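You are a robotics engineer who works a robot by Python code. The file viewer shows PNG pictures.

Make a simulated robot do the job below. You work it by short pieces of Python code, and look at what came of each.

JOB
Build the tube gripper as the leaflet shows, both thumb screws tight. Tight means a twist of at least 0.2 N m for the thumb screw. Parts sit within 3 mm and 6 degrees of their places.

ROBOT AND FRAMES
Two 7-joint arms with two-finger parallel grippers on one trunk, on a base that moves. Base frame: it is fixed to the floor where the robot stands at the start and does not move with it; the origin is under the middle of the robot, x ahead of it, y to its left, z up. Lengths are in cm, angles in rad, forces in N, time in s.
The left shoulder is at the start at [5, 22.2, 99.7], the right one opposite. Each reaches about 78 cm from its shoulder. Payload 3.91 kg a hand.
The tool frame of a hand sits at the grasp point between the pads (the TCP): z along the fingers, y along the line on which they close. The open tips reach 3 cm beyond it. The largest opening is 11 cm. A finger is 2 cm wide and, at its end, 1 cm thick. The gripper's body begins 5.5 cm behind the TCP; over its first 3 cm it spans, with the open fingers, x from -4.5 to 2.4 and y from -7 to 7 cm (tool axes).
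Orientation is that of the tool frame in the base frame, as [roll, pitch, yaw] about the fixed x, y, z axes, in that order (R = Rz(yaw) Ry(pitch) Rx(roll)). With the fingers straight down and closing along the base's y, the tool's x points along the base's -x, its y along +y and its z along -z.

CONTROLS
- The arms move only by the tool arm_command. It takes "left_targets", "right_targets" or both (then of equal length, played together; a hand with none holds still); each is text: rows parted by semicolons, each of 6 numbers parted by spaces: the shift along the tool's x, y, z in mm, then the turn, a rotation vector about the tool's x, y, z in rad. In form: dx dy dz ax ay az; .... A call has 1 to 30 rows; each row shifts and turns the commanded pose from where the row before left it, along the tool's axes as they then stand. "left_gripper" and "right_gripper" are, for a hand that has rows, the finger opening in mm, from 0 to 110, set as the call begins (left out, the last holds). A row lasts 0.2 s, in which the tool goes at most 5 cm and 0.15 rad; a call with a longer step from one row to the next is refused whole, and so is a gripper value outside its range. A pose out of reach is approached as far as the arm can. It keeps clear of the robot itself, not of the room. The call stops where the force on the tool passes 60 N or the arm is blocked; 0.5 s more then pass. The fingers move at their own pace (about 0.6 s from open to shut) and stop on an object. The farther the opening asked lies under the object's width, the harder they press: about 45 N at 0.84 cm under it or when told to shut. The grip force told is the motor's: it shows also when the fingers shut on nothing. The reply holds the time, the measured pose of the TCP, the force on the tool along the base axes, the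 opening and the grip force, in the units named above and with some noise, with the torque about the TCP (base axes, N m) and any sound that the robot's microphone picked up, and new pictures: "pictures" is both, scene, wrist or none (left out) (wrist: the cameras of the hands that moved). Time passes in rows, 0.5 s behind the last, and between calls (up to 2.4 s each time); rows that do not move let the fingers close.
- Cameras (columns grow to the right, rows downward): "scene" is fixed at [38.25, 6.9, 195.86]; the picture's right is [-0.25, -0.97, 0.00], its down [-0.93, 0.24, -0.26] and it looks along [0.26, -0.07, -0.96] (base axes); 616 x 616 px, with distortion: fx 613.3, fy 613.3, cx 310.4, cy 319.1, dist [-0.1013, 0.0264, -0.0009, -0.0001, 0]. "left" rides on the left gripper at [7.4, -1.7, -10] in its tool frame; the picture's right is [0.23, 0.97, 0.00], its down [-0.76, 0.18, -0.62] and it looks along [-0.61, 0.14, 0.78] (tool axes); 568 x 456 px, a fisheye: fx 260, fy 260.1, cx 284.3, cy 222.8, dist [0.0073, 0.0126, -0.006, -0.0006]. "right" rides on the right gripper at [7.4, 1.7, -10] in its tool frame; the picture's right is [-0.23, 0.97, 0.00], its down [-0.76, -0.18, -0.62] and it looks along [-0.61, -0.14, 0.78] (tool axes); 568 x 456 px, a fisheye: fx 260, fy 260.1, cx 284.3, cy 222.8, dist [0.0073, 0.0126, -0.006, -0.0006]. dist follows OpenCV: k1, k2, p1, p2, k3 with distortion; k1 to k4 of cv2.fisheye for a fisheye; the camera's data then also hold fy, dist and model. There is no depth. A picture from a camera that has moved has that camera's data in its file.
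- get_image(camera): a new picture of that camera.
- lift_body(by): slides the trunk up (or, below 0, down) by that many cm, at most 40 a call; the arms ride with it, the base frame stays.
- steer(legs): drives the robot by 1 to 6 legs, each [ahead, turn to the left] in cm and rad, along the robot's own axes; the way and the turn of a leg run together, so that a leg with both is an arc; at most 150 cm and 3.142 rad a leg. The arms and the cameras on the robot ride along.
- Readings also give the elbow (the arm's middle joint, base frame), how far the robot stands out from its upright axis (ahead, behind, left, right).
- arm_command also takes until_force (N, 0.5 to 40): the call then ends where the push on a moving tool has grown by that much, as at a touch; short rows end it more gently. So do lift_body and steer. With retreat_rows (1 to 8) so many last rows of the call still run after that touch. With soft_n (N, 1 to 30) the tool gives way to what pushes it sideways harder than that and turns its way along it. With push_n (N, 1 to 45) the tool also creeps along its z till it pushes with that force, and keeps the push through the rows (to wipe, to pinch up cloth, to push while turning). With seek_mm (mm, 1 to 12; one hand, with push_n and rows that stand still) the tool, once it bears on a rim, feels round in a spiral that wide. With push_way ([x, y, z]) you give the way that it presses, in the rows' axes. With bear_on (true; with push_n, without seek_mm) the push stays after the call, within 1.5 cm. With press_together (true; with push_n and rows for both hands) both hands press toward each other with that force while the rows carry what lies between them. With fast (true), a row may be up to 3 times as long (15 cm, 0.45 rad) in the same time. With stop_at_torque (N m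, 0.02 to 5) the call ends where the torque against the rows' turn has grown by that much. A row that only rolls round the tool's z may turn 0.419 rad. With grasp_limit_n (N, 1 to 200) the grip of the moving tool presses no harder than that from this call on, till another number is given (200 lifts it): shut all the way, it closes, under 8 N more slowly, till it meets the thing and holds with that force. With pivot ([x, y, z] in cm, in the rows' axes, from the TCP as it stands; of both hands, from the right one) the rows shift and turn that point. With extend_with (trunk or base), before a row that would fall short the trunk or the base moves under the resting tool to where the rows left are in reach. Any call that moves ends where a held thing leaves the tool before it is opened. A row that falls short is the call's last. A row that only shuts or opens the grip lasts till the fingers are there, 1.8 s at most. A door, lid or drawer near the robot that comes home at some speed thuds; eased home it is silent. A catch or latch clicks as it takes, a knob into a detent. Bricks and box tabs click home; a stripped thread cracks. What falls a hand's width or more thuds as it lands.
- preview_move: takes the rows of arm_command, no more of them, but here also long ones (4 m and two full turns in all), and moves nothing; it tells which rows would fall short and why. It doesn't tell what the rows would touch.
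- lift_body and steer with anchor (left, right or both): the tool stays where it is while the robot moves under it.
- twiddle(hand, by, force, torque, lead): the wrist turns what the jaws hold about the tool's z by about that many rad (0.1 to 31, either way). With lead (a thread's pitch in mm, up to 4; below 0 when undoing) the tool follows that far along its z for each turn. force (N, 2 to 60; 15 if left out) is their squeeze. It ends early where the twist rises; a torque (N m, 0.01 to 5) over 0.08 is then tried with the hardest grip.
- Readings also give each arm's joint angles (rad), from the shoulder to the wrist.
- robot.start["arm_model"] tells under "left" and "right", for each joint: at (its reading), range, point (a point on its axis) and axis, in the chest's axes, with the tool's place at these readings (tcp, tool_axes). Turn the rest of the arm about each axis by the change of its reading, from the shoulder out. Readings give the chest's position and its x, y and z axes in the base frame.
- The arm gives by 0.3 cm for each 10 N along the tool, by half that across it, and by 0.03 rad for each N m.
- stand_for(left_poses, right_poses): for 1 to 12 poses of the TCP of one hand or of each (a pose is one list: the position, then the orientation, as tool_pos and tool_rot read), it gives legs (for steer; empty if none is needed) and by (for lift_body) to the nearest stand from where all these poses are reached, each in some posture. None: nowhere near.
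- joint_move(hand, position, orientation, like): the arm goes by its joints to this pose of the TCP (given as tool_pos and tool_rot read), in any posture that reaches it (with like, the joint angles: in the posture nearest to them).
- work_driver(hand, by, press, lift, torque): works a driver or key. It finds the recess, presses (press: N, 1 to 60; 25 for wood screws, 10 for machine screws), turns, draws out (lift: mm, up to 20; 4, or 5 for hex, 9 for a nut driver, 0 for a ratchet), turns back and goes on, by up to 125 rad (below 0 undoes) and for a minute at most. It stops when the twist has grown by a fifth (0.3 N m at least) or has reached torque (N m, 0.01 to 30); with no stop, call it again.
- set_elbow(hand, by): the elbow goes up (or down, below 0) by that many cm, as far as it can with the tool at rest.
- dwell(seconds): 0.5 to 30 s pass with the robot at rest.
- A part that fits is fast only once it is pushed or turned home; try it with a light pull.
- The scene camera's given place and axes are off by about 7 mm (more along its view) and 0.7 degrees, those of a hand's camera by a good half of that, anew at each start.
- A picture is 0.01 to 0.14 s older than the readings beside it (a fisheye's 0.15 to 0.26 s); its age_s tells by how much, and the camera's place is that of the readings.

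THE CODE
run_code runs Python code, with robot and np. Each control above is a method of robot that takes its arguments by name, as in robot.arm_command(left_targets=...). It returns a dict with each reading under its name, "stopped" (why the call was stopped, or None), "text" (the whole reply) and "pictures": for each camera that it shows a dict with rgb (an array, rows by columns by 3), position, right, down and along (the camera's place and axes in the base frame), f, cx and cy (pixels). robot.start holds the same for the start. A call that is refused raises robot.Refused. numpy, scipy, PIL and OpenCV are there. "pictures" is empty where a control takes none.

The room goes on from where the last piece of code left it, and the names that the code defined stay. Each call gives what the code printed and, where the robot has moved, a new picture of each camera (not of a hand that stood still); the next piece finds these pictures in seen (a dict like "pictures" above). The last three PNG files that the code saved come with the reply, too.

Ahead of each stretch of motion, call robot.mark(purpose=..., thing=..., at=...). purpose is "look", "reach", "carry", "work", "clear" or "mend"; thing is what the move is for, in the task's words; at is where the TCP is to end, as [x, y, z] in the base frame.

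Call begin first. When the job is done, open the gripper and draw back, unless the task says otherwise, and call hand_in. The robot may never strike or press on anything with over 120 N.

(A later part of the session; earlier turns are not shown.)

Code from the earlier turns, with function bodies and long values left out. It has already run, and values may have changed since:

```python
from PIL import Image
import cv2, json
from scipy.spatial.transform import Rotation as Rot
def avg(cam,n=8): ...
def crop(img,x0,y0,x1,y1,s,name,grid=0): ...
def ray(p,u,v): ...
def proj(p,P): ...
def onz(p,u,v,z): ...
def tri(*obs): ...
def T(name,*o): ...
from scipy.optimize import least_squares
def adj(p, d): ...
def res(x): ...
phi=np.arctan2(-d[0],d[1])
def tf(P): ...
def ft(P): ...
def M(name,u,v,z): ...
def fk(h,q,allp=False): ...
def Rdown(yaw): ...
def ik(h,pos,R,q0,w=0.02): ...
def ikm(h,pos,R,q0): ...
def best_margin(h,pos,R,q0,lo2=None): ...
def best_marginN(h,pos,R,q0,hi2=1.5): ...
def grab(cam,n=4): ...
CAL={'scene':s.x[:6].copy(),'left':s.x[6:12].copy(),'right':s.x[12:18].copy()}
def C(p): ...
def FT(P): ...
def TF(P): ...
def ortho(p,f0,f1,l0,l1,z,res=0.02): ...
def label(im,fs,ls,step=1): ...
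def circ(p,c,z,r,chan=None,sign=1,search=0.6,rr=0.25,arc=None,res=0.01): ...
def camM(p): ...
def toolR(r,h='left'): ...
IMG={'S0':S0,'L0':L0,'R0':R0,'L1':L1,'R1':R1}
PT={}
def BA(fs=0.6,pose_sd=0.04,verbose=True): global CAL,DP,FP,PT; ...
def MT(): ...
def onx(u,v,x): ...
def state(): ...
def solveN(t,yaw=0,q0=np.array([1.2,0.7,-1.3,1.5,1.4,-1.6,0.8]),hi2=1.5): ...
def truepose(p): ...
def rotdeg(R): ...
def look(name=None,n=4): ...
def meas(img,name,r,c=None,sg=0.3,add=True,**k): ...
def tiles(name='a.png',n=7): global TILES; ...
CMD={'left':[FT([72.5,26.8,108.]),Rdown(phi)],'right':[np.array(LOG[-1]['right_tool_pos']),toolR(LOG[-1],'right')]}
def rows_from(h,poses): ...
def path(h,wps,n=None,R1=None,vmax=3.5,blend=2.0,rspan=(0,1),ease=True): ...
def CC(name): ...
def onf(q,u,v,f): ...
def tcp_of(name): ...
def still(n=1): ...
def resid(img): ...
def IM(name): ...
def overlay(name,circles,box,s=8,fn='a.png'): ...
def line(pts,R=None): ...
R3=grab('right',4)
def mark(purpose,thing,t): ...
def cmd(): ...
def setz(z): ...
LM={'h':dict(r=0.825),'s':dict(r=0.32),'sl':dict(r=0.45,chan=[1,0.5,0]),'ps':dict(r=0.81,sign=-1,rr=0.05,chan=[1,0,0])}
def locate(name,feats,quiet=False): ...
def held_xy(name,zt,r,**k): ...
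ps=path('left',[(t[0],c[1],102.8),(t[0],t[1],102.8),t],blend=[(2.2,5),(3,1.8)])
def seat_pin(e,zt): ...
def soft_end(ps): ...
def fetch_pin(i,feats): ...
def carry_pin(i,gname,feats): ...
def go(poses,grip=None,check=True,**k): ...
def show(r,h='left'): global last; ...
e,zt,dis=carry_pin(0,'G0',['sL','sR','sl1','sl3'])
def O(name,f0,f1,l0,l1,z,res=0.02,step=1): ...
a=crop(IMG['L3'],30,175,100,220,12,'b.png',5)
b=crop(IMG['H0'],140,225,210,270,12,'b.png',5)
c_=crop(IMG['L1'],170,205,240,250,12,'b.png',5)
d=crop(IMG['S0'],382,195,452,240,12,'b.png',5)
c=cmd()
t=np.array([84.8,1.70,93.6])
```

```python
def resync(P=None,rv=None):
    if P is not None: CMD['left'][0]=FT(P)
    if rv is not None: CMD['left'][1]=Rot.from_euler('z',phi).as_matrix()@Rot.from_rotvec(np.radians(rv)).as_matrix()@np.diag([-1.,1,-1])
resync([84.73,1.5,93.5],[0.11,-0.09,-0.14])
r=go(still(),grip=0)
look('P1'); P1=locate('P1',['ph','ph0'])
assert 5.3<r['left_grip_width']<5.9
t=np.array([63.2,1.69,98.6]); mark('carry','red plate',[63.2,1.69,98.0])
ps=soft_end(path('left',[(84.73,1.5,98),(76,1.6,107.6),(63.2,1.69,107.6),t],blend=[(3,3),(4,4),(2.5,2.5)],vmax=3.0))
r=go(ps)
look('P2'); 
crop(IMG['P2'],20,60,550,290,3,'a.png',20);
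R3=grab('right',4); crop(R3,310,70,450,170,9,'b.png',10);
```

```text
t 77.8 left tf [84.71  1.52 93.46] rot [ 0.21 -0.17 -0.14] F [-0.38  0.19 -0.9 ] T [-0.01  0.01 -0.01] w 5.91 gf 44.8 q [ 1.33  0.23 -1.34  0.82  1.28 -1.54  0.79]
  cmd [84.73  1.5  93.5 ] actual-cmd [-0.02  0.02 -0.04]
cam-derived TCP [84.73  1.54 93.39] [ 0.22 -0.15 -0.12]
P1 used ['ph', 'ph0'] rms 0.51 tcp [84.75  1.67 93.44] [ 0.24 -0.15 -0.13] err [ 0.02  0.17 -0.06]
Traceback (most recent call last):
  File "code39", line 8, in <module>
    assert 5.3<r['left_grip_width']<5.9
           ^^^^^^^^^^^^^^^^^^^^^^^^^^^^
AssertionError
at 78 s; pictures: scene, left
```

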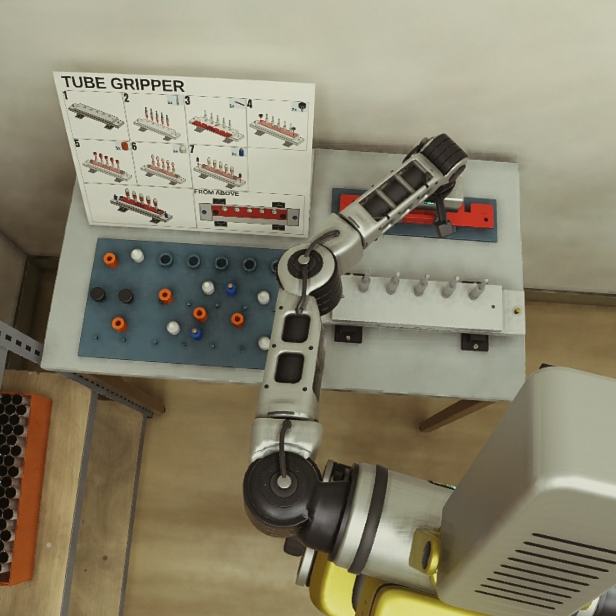

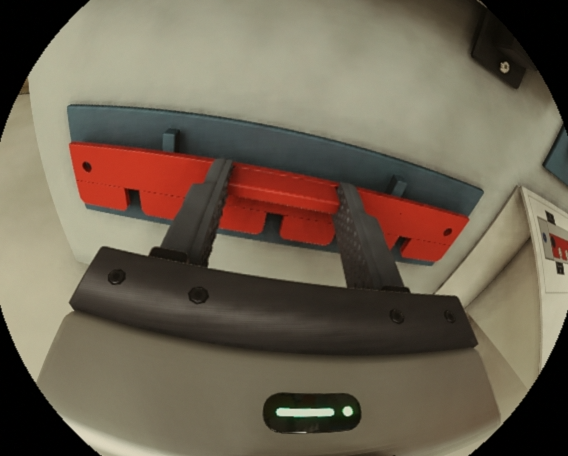

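```python
t=np.array([63.2,1.69,98.6]); mark('carry','red plate',[63.2,1.69,98.0])
ps=soft_end(path('left',[(84.73,1.5,98),(76,1.6,107.6),(63.2,1.69,107.6),t],blend=[(3,3),(4,4),(2.5,2.5)],vmax=3.0))
print(len(ps)); r=go(ps)
look('P2'); 
crop(IMG['P2'],20,60,550,290,3,'a.png',20);
R3=grab('right',4); crop(R3,310,70,450,170,9,'b.png',10);
```

```text
19
t 81.9 left tf [63.39  1.72 98.64] rot [ 0.09 -0.06 -0.14] F [-0.25 -0.51 -1.8 ] T [-0.04 -0.01  0.03] w 5.91 gf 45.8 q [ 1.39  0.58 -1.48  1.97  1.43 -1.62  1.6 ]
  cmd [63.2   1.69 98.6 ] actual-cmd [0.19 0.03 0.04]
cam-derived TCP [63.33  1.9  98.78] [ 0.22 -0.1  -0.08]
at 82 s; pictures: scene, left, a.png, b.png
```

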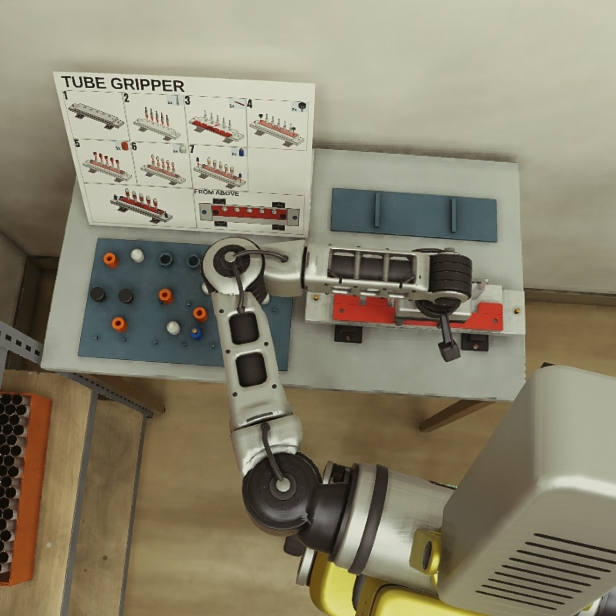

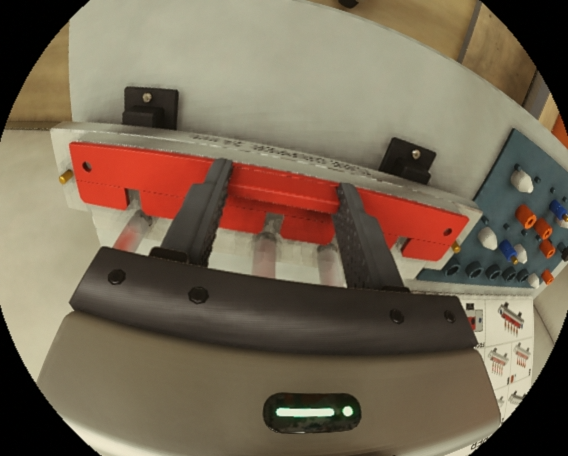

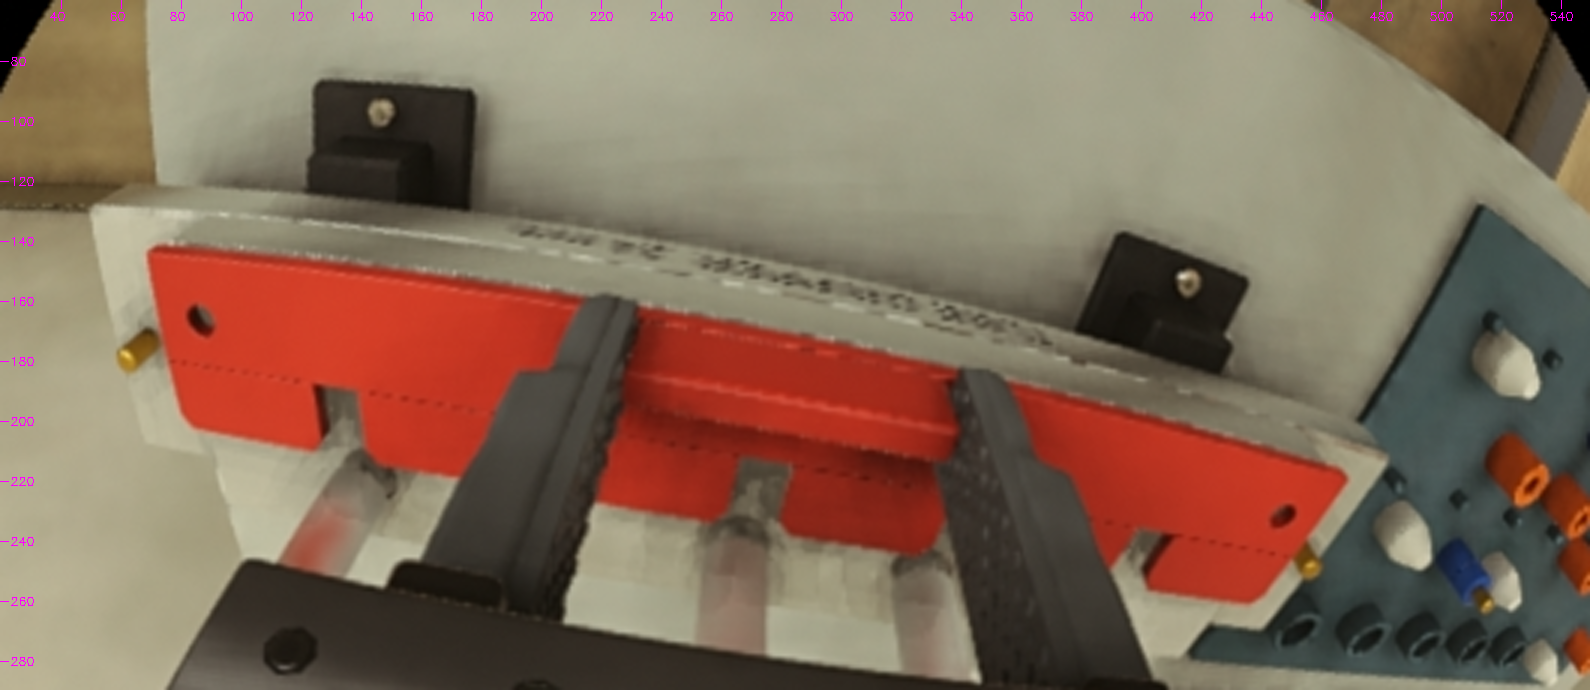

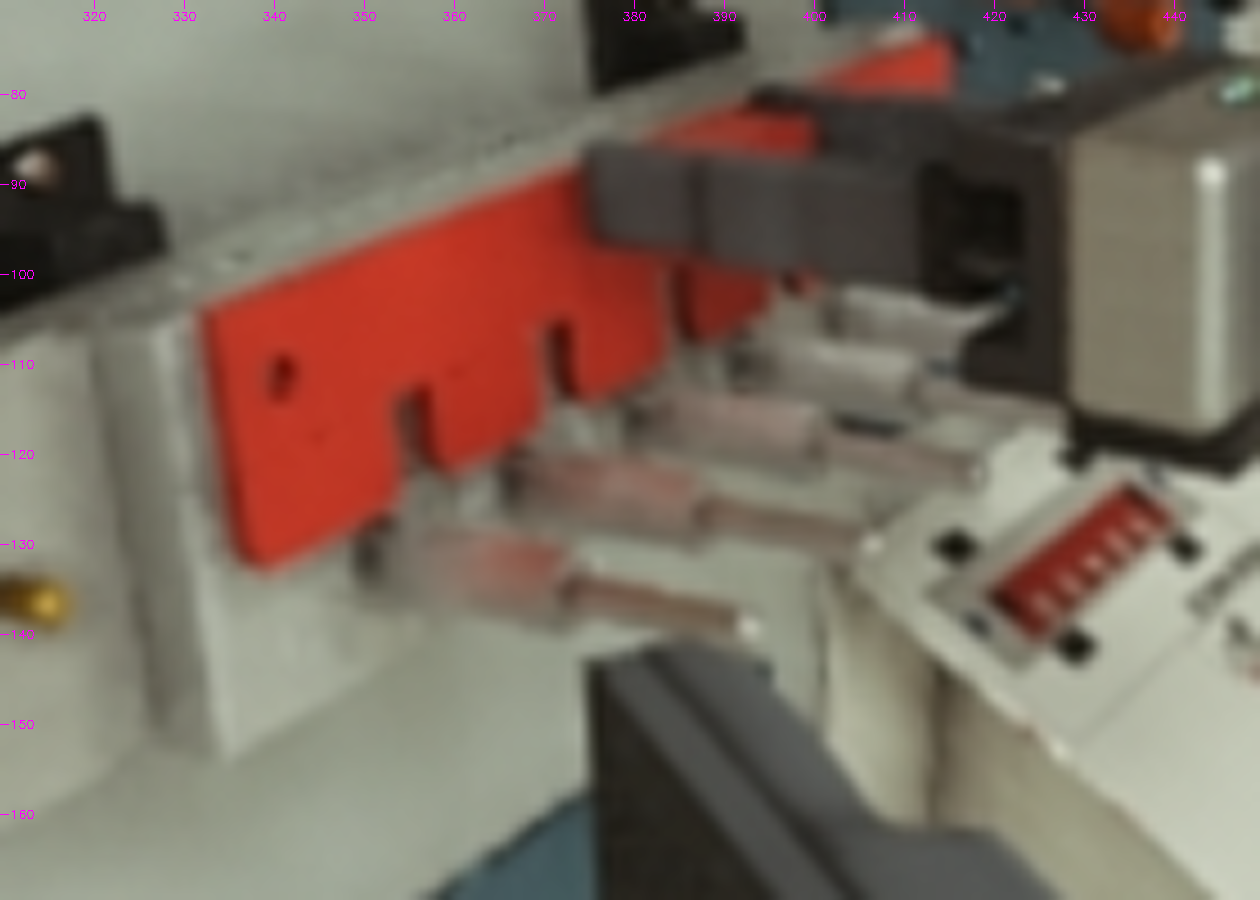

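```python
def locate2(name,ob):
    p=IMG[name]
    def res(d): 
        q=adj(p,CAL['left']+d); return np.concatenate([(proj(q,FT(PT[n]))-uv)/sg for n,uv,sg in ob]+[d/np.array([.1]*3+[.001]*3)])
    s=least_squares(res,np.zeros(6),loss='soft_l1'); DP[name]=s.x; P,R=tcp_of(name); print(np.round(s.fun,1),'tcp',P,rotdeg(R),'err',P-cmd()); return P
uv=circ(IMG['P2'],PT['sl1'][:2],PT['sl1'][2],0.45,chan=[1,0.5,0],search=0.4)[2]
P=locate2('P2',[('boltR',(146.3,96.7),0.6),('boltL',(415.2,153.4),0.6),('sl1',uv,0.3)])
zp=P[2]-3.34
for l in (14.9,-11.5): print(circ(IM('P2'),(P[0]+1.165,l),zp,0.34,chan=[1,0,0],search=0.3)[:2])
a=O('P2',62,71,-15,18,zp,0.024); b=O('P2',62,71,-15,18,94.18,0.024)
for l in [PT['h%d'%i][1] for i in range(5)]:
    X=int((18-l)/0.024)
    for im in (a,b): cv2.line(im,(X,20),(X,250),(0,255,0),1)
Image.fromarray(np.vstack([a,b])).save('a.png')
```

```text
[-0.5  0.4  0.7  0.6 -0.4 -1.2 -0.6 -0.2  0.3  0.1 -0.3 -0.8] tcp [63.35  1.84 98.74] [ 0.18 -0.11 -0.05] err [0.15 0.15 0.14]
(array([64.48, 15.03,  0.38]), 0.548455536365509)
(array([ 64.53, -11.36,   0.38]), 0.6584357023239136)
at 82 s; pictures: a.png
```

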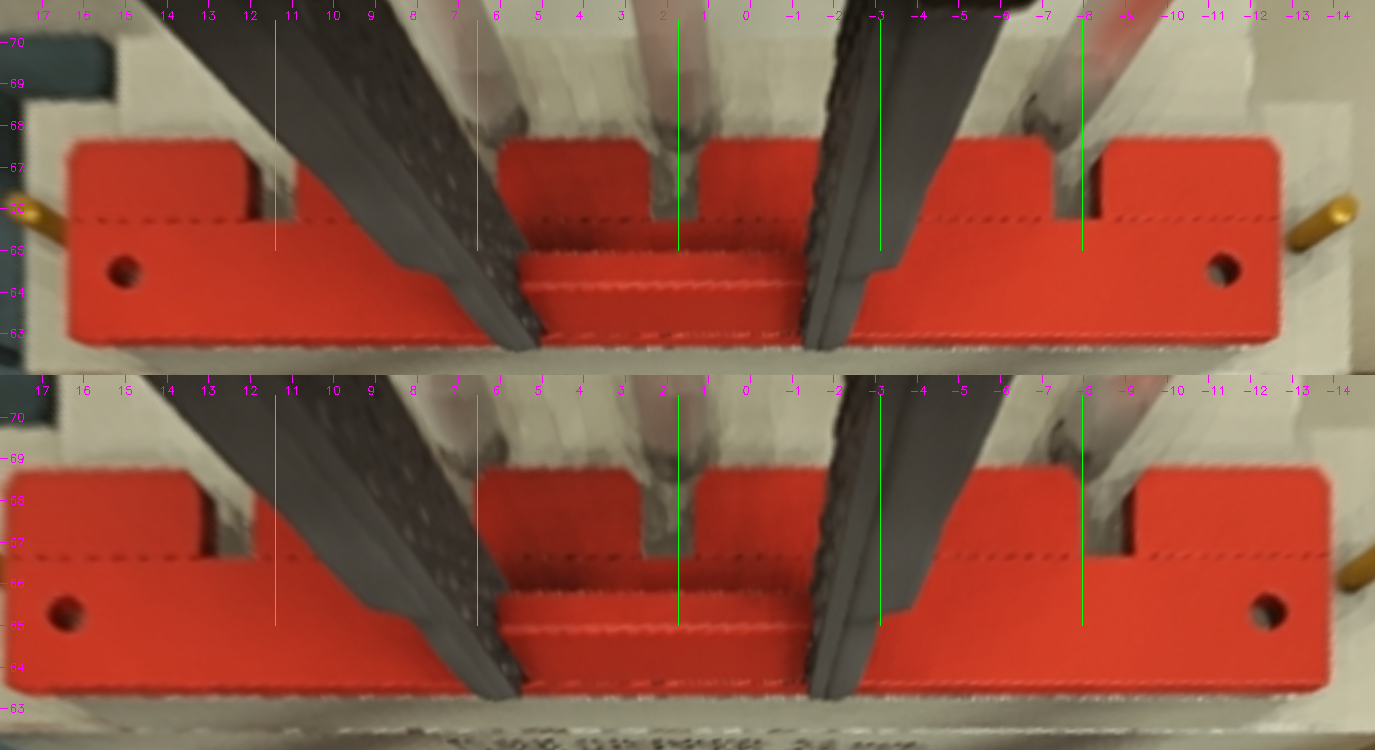

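```python
c=cmd(); Rn=Rot.from_euler('z',np.radians(-0.1)).as_matrix()@CMD['left'][1]
r=go(line([(c[0]+0.1,c[1]-0.11,z) for z in (98.3,98.1,97.95,97.85,97.75,97.65,97.55,97.45,97.35)],Rn),until_force=3)
p=look('P3'); z=(r['left_tool_pos'][2]+p['position'][2]-10)/2; print(z)
uv=circ(IMG['P3'],PT['sl1'][:2],PT['sl1'][2],0.45,chan=[1,0.5,0],search=0.4)[2]
for n in ('boltR','boltL'): print(proj(C(p),FT(PT[n])))
crop(p,100,70,460,260,4,'a.png',10);
R3=grab('right',4); crop(R3,310,70,450,170,9,'b.png',10);
```

```text
t 83.3 left tf [63.4   1.78 98.06] rot [ 0.21 -0.06 -0.14] F [-0.13 -0.25 -1.4 ] T [ 0.01  0.04 -0.02] w 5.91 gf 45.0 q [ 1.38  0.57 -1.49  1.96  1.42 -1.61  1.6 ]
  > stopped in row 5 (left hand): the force on the tool changed by as much as was asked; the commanded pose now lies on the row's line, as far along as the tool got
  cmd [63.3   1.58 97.35] actual-cmd [0.1  0.2  0.71]
cam-derived TCP [63.45  1.85 98.14] [ 0.26 -0.02 -0.13]
98.095
[142.23  97.84]
[418.6  155.49]
at 83 s; pictures: scene, left, a.png, b.png
```

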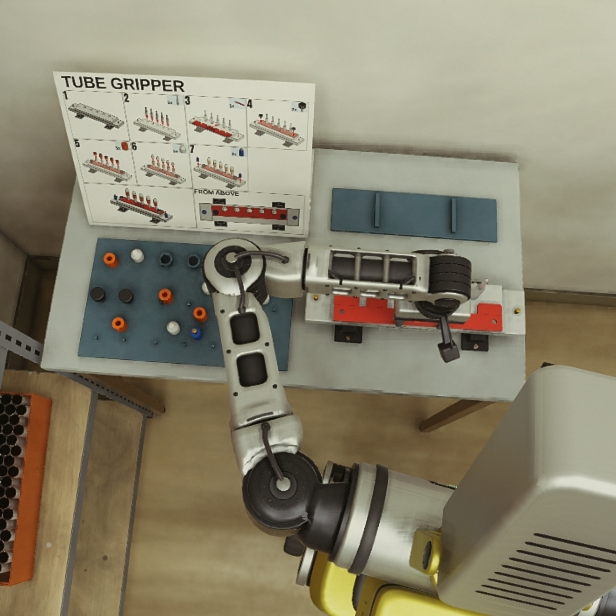

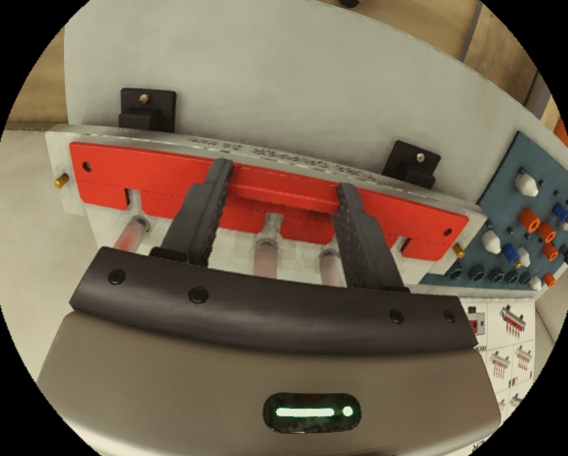

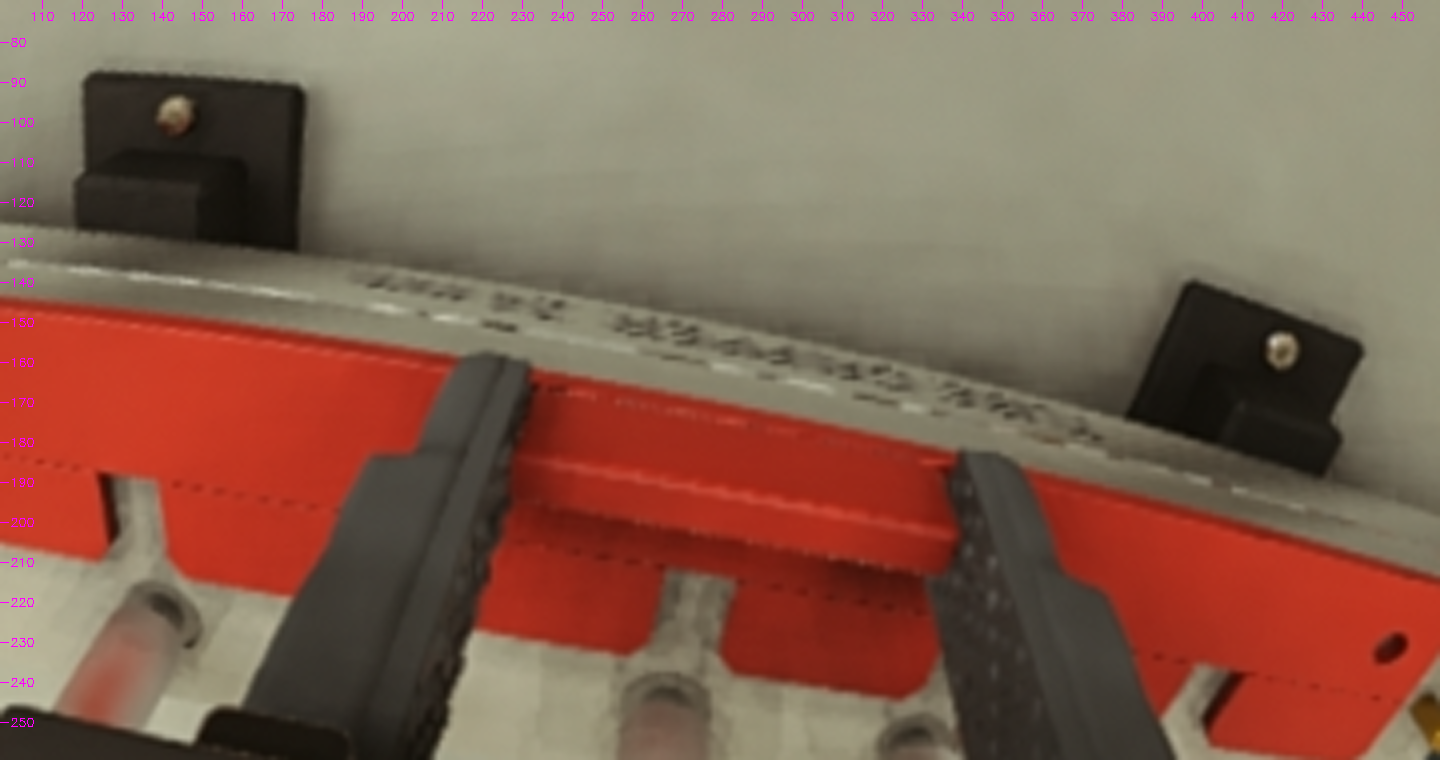

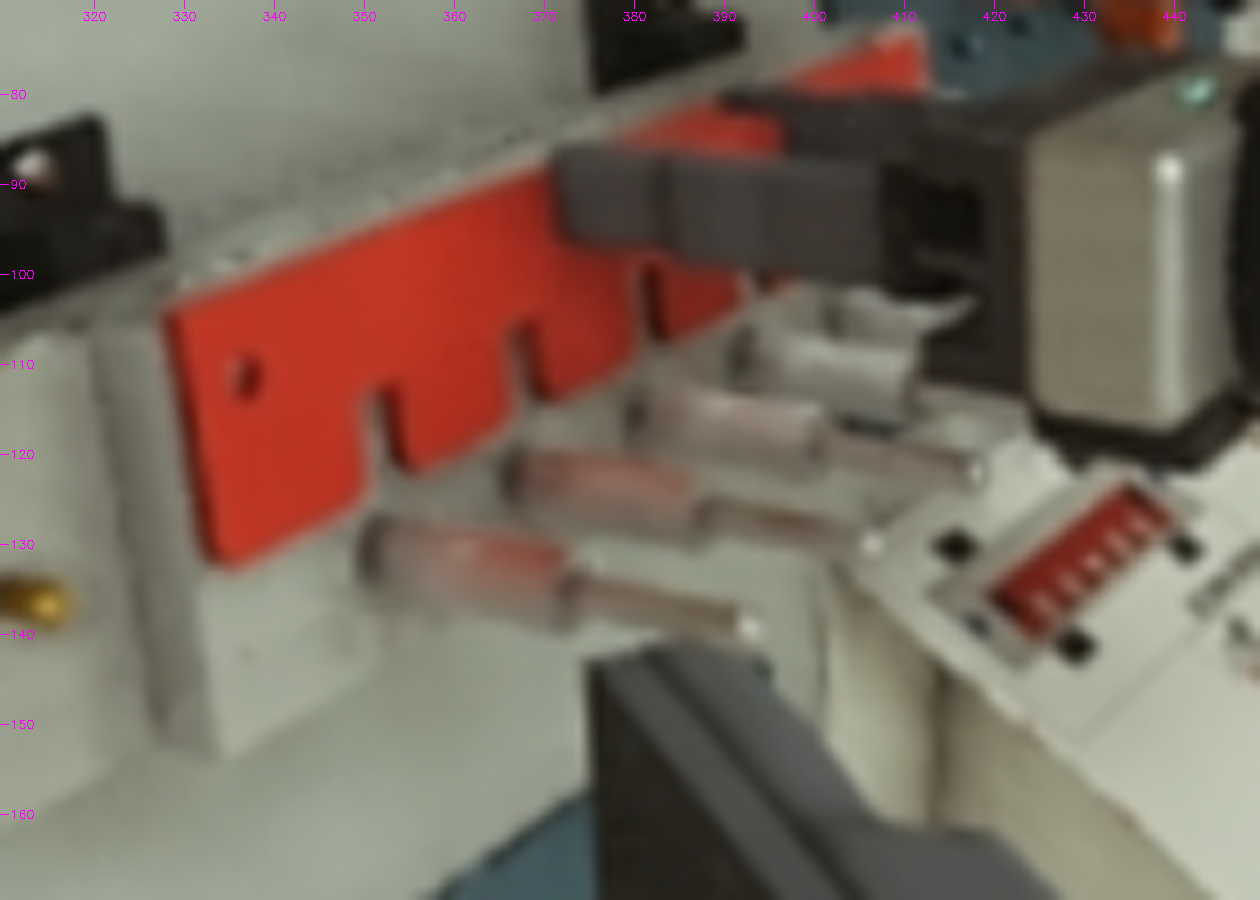

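```python
setz(98.05)
P=locate2('P3',[('boltR',(143.3,98.2),0.6),('boltL',(419.7,157.2),0.6),('sl1',uv,0.3)])
zp=P[2]-3.34
for l in (14.9,-11.5): print(circ(IM('P3'),(P[0]+1.165,l),zp,0.36,chan=[1,0,0],search=0.3)[:2],zp)
a=O('P3',64.5,71,-10.5,8.5,zp,0.014); b=O('P3',64.5,71,-10.5,8.5,94.18,0.014)
for l in [PT['h%d'%i][1] for i in range(5)]:
    X=int((8.5-l)/0.014)
    for im in (a,b): cv2.line(im,(X,20),(X,450),(0,255,0),1)
Image.fromarray(np.vstack([a,b])).save('a.png')
```

```text
[-0.5  0.8  0.4  0.1 -0.2 -2.  -0.9 -1.3  0.4  0.3 -0.2 -2.2] tcp [63.39  1.75 98.03] [ 0.17 -0.03 -0.03] err [ 0.09  0.17 -0.02]
(array([64.51, 14.94,  0.38]), 0.5718021988868713) 94.69076676423805
(array([ 64.58, -11.45,   0.39]), 0.6505181789398193) 94.69076676423805
at 83 s; pictures: a.png
```

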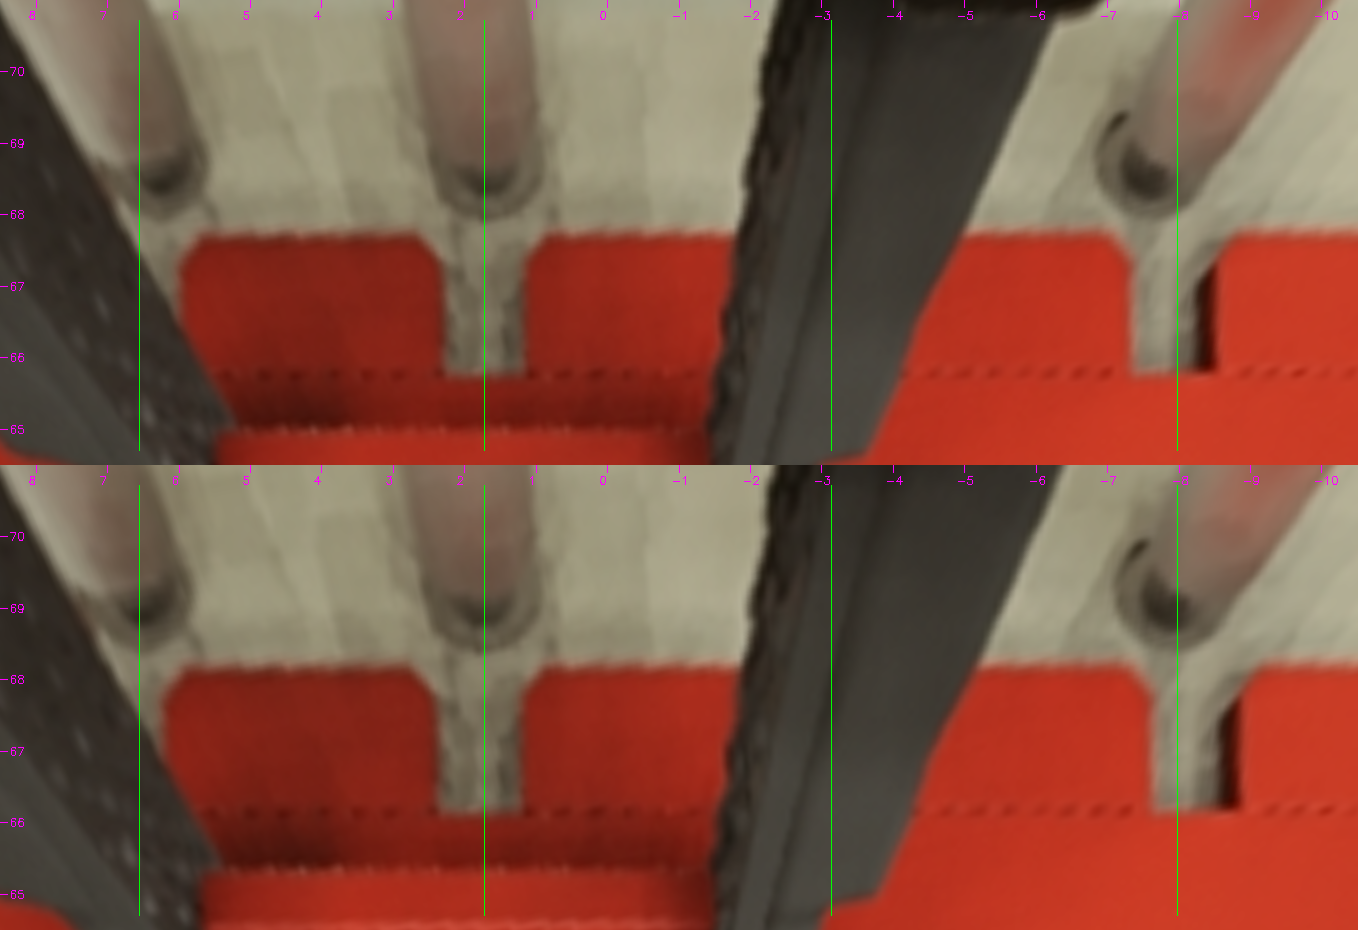

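```python
c=cmd(); mark('work','red plate',[66.3,1.7,98.0])
r=go(line([(c[0]+d,c[1]-0.02,c[2]-0.08) for d in (0.15,0.5,0.85,1.2,1.6,2.0,2.35,2.6,2.8,2.95,3.1,3.2,3.3)]),until_force=10)
p=look('P4')
crop(p,40,70,500,270,3,'a.png',20);
R3=grab('right',4); crop(R3,310,70,450,170,9,'b.png',10);
a=crop(p,70,150,105,185,12,'c.png'); b=crop(p,430,215,465,250,12,'c.png'); Image.fromarray(np.hstack([a,b])).save('c.png')
```

```text
t 86.1 left tf [66.34  1.7  98.04] rot [ 0.03  0.29 -0.14] F [-6.96 -0.35  0.4 ] T [-0.03  0.16 -0.03] w 5.91 gf 44.6 q [ 1.39  0.56 -1.48  1.85  1.42 -1.61  1.49]
  cmd [66.6   1.56 97.97] actual-cmd [-0.26  0.14  0.07]
cam-derived TCP [66.47  1.67 98.  ] [ 0.08  0.23 -0.27]
at 86 s; pictures: scene, left, a.png, b.png, c.png
```

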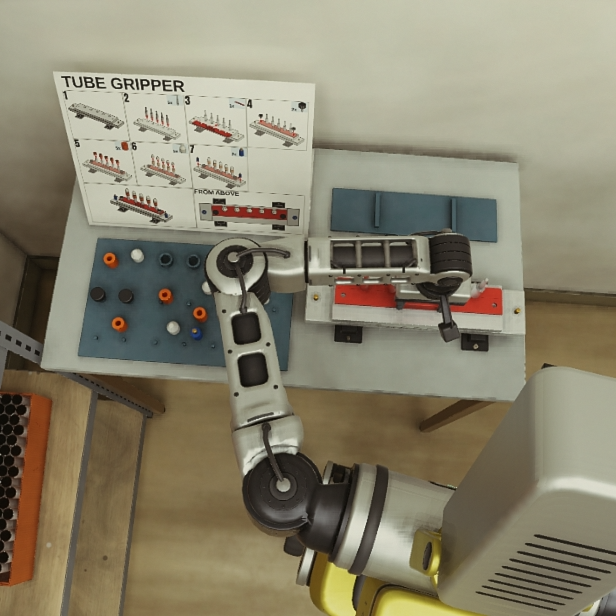

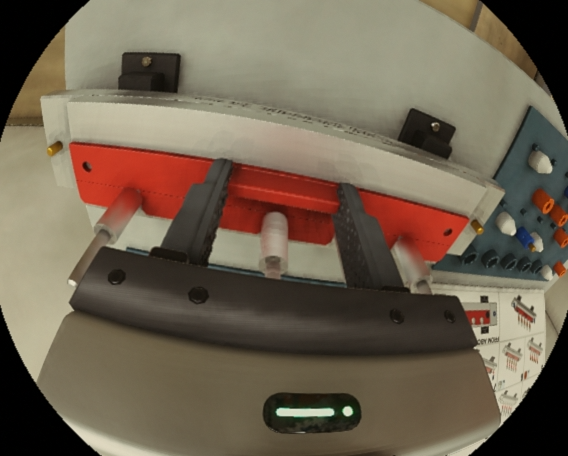

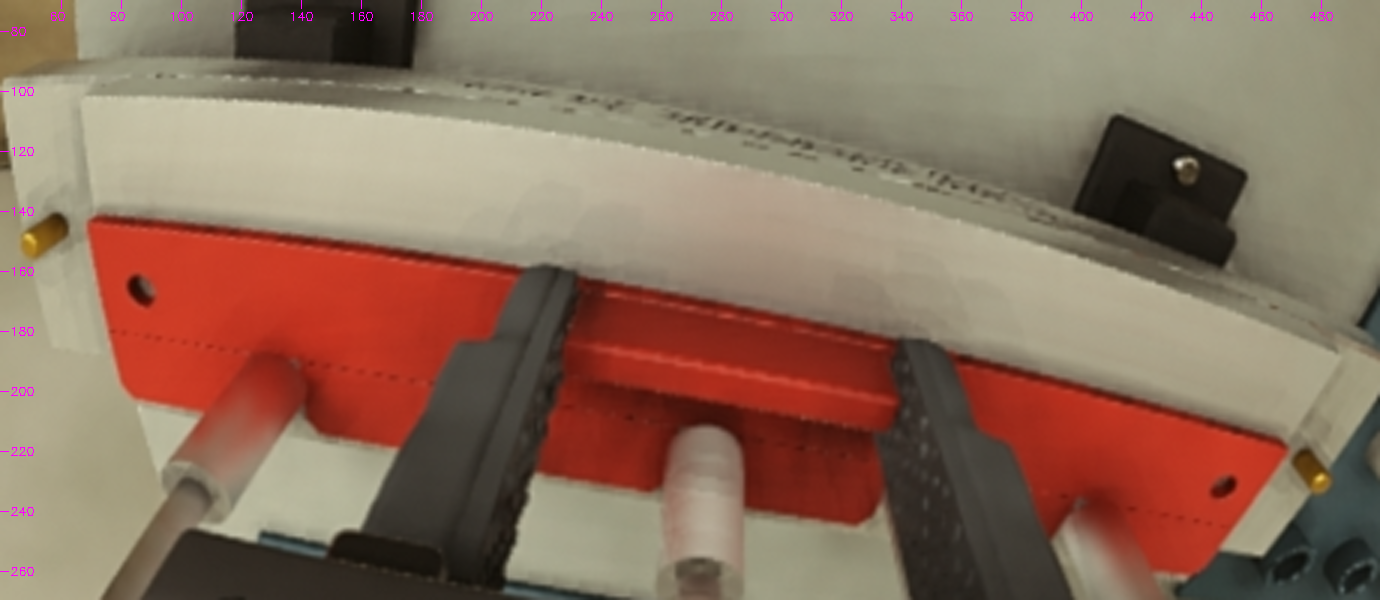

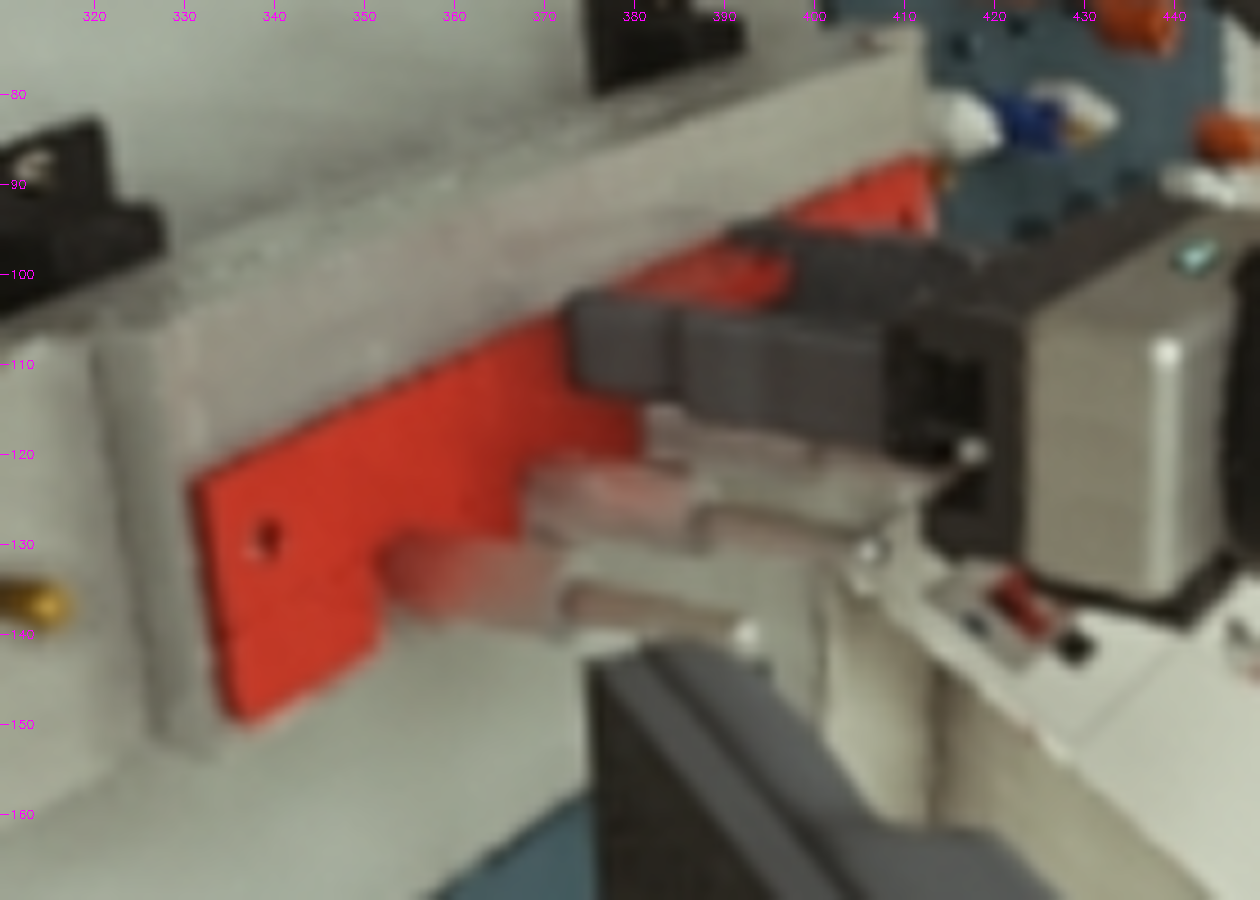

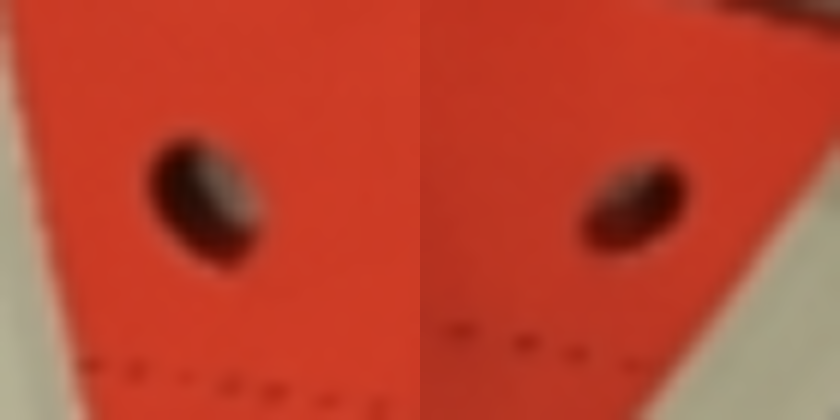

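```python
IMG['S2']=grab('scene',8)
for n in ('sL','sR'):
    x,sc,uv=circ(IMG['S2'],PT[n][:2],94.62,0.36,chan=[1,0,0],search=0.3); print(n,x,x[:2]-PT[n][:2],sc)
print(proj(C(IMG['P4']),FT(PT['boltR'])),proj(C(IMG['P4']),FT(PT['boltL'])))
def blob(p,uv,r=7,thr=70):
    u,v=int(round(uv[0])),int(round(uv[1])); g=p['rgb'][v-r:v+r+1,u-r:u+r+1].astype(float).mean(2); m=np.clip((g-40)/(thr-40),0,1)
    yy,xx=np.mgrid[-r:r+1,-r:r+1]; return (u+(m*xx).sum()/m.sum(),v+(m*yy).sum()/m.sum())
p=IMG['P4']; ob=[(n,blob(p,proj(C(p),FT(PT[n]))),0.6) for n in ('boltR','boltL')]; print(ob)
ob.append(('sl1',circ(p,PT['sl1'][:2],PT['sl1'][2],0.45,chan=[1,0.5,0],search=0.4)[2],0.3))
P=locate2('P4',ob)
for n in ('sL','sR'):
    x,sc,uv=circ(IM('P4'),PT[n][:2],P[2]-3.34,0.37,chan=[1,0,0],search=0.3); print(n,x,x[:2]-PT[n][:2],sc)
a=np.hstack([O('S2',65.5,69.5,PT[n][1]-2,PT[n][1]+2,94.62,0.01,0.5)[:400,:400] for n in ('sL','sR')]+[O('P4',65.5,69.5,PT[n][1]-2,PT[n][1]+2,94.62,0.01,0.5)[:400,:400] for n in ('sL','sR')]); Image.fromarray(a).save('a.png')
```

```text
sL [67.65 14.77  0.39] [ 0.2  -0.15] 0.2100159078836441
sR [ 67.6  -11.73   0.37] [ 0.18 -0.23] 0.2904883325099945
[145.48  61.05] [435.57 126.08]
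[('boltR', (145.34703947368422, 60.1687225877193), 0.6), ('boltL', (436.06721562619686, 124.37763309076982), 0.6)]
[ 0.1  0.7 -0.8  2.7  1.4 -2.4  0.   0.1  0.2 -0.1  0.6 -1.1] tcp [66.49  1.68 98.  ] [ 0.06  0.22 -0.2 ] err [-0.11  0.12  0.03]
sL [67.63 14.87  0.38] [ 0.18 -0.05] 0.5448071360588074
sR [ 67.63 -11.54   0.39] [ 0.21 -0.04] 0.6440286636352539
at 86 s; pictures: a.png
```

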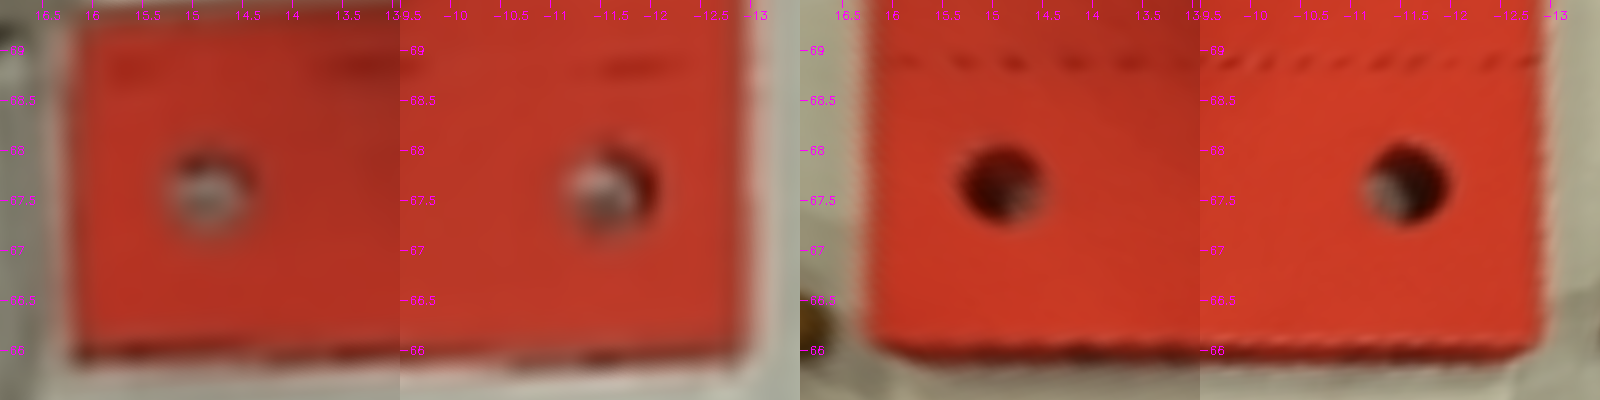

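```python
c=cmd(); r=go(line([c+[-0.18,0.03,0.0],c+[-0.30,0.05,0.02],c+[-0.30,0.05,0.02]]))
p=look('P5'); IMG['S3']=grab('scene',10)
ob=[(n,blob(p,proj(C(p),FT(PT[n]))),0.8) for n in ('boltR','boltL')]
ob.append(('sl1',circ(p,PT['sl1'][:2],PT['sl1'][2],0.45,chan=[1,0.5,0],search=0.4)[2],0.3))
P=locate2('P5',ob)
for n in ('sL','sR'):
    x,sc,uv=circ(IM('P5'),PT[n][:2],P[2]-3.34,0.37,chan=[1,0,0],search=0.3); print(n,x,x[:2]-PT[n][:2],sc)
    x,sc,uv=circ(IMG['S3'],PT[n][:2],94.62,0.37,chan=[1,-0.7,0],search=0.3); print(n,'scene',x,x[:2]-PT[n][:2],sc)
def OC(name,n,z,rr):
    im,fs,ls=ortho(IM(name),PT[n][0]-2,PT[n][0]+2,PT[n][1]-2,PT[n][1]+2,z,0.01); im=np.ascontiguousarray(im[:400,:400])
    for a in np.radians(np.arange(0,360,15)): cv2.circle(im,(int(round(200+rr*100*np.cos(a))),int(round(200+rr*100*np.sin(a)))),1,(0,255,0),-1)
    return im
Image.fromarray(np.hstack([OC(k,n,94.62,0.38) for k in ('S3','P5') for n in ('sL','sR')])).save('a.png')
```

```text
t 86.8 left tf [66.33  1.7  98.03] rot [ 0.03  0.17 -0.19] F [-2.79  0.43 -1.  ] T [-0.04  0.07 -0.04] w 5.91 gf 44.7 q [ 1.39  0.56 -1.48  1.85  1.42 -1.61  1.49]
  cmd [66.3   1.61 97.99] actual-cmd [0.03 0.09 0.04]
cam-derived TCP [66.46  1.76 98.11] [ 0.12  0.08 -0.22]
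[-0.1  0.3 -0.5  2.3  0.1 -1.2 -0.6 -0.6  0.8  0.1 -0.1 -0.8] tcp [66.47  1.7  98.02] [ 0.09  0.08 -0.19] err [0.17 0.09 0.03]
sL [67.63 14.9   0.38] [ 0.18 -0.03] 0.535846471786499
sL scene [67.64 14.8   0.38] [ 0.19 -0.12] 0.2448379099369049
sR [ 67.62 -11.52   0.39] [ 0.2  -0.02] 0.6478487849235535
sR scene [ 67.56 -11.65   0.4 ] [ 0.14 -0.15] 0.26635903120040894
at 87 s; pictures: scene, a.png
```

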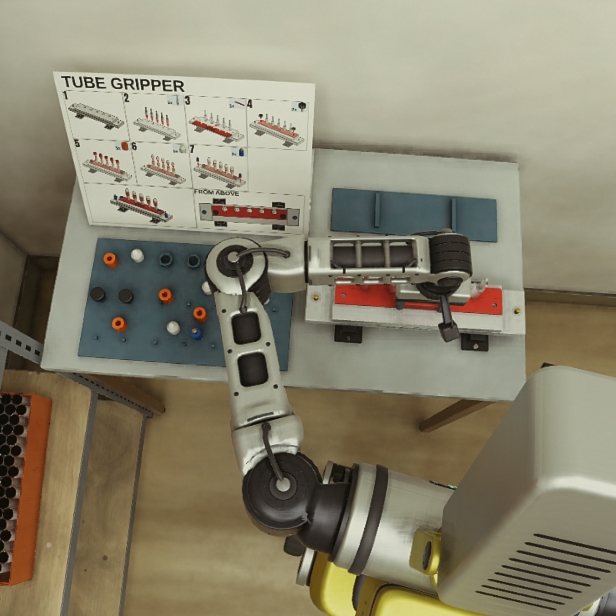

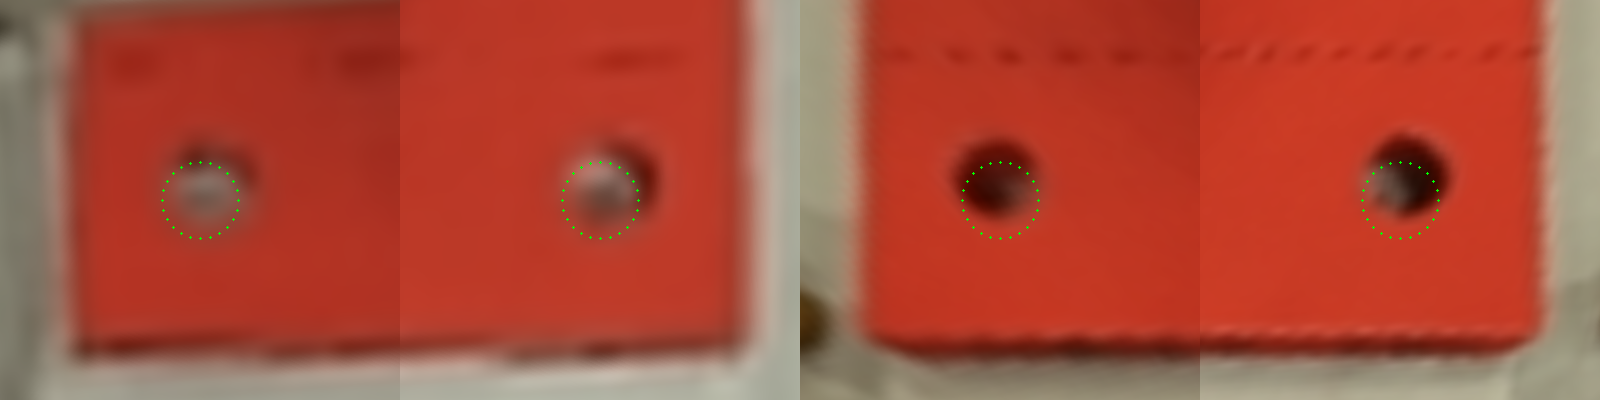

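```python
def prof(name,z,f0,f1,l0,l1,axis,chan):
    im,fs,ls=ortho(IM(name),f0,f1,l0,l1,z,0.01); g=im.astype(float)@np.array(chan,float)
    y=g.mean(1) if axis==0 else g.mean(0); x=fs if axis==0 else ls
    return x,y
def edge(name,z,f0,f1,l0,l1,axis,chan,sign=0):
    x,y=prof(name,z,f0,f1,l0,l1,axis,chan); d=np.gradient(cv2.GaussianBlur(y[None],(0,0),3)[0],x)
    d=np.abs(d) if sign==0 else d*sign; d[:6]=0; d[-6:]=0; i=d.argmax(); m=(d>0.5*d[i])&(abs(x-x[i])<0.25); return round(float((x*d)[m].sum()/d[m].sum()),3)
red=[1,-1,0]; gr=[1,1,1]
# far edge (top face edge, nothing hidden) and ends of plate: in rack and now
for nm,z,df in (('S0',90.1,18.48),('S3',94.62,0)):
    print(nm,'far edge',[edge(nm,z,70.2+df,71.3+df,l0,l0+1.2,0,[0,1,0])-df for l0 in (14.3,-12.2)],'near (bottom edge)',[edge(nm,z-0.42,65.3+df,66.5+df,l0,l0+2,0,red)-df for l0 in (13,-12)],
      'ends',edge(nm,z,66.5+df,68.5+df,15.8,16.9,1,red),edge(nm,z,66.5+df,68.5+df,-13.5,-12.4,1,red))
for nm,z,df in (('P1',90.1,18.48),('P5',94.66,0)):
    print(nm,'far edge',[edge(nm,z,70.2+df,71.3+df,l0,l0+1.2,0,red)-df for l0 in (14.3,-12.2)],'near (bottom edge)',[edge(nm,z-0.42,65.3+df,66.5+df,l0,l0+2,0,red)-df for l0 in (13,-12)])
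for nm in ('S0','L5','L6','H2','P5'):
    print(nm,'block front',[edge(nm,94.18,62.7,63.7,l0,l0+2,0,gr,1) for l0 in (12,7,-5,-11)],'block back',[edge(nm,94.18,70.9,71.9,l0,l0+1.2,0,gr,-1) for l0 in (14.3,-12.2)])
Image.fromarray(np.vstack([O(k,62,73,-15,18,94.18,0.024) for k in ('L5','P5','S3')])).save('a.png')
```

```text
S0 far edge [71.074, 71.03399999999999] near (bottom edge) [65.955, 65.856] ends 16.42 -12.895
S3 far edge [70.71, 70.749] near (bottom edge) [66.044, 66.027] ends 16.226 -13.011
P1 far edge [70.651, 70.64099999999999] near (bottom edge) [65.88799999999999, 65.842]
P5 far edge [70.791, 70.828] near (bottom edge) [66.186, 66.126]
S0 block front [63.19, 63.198, 63.19, 63.202] block back [71.473, 71.456]
L5 block front [63.23, 63.118, 63.168, 63.115] block back [71.469, 71.435]
L6 block front [63.229, 63.159, 63.186, 63.149] block back [71.48, 71.44]
H2 block front [63.174, 63.086, 63.217, 63.212] block back [71.45, 71.318]
P5 block front [63.298, 63.294, 63.289, 63.29] block back [71.478, 71.747]
at 87 s; pictures: a.png
```

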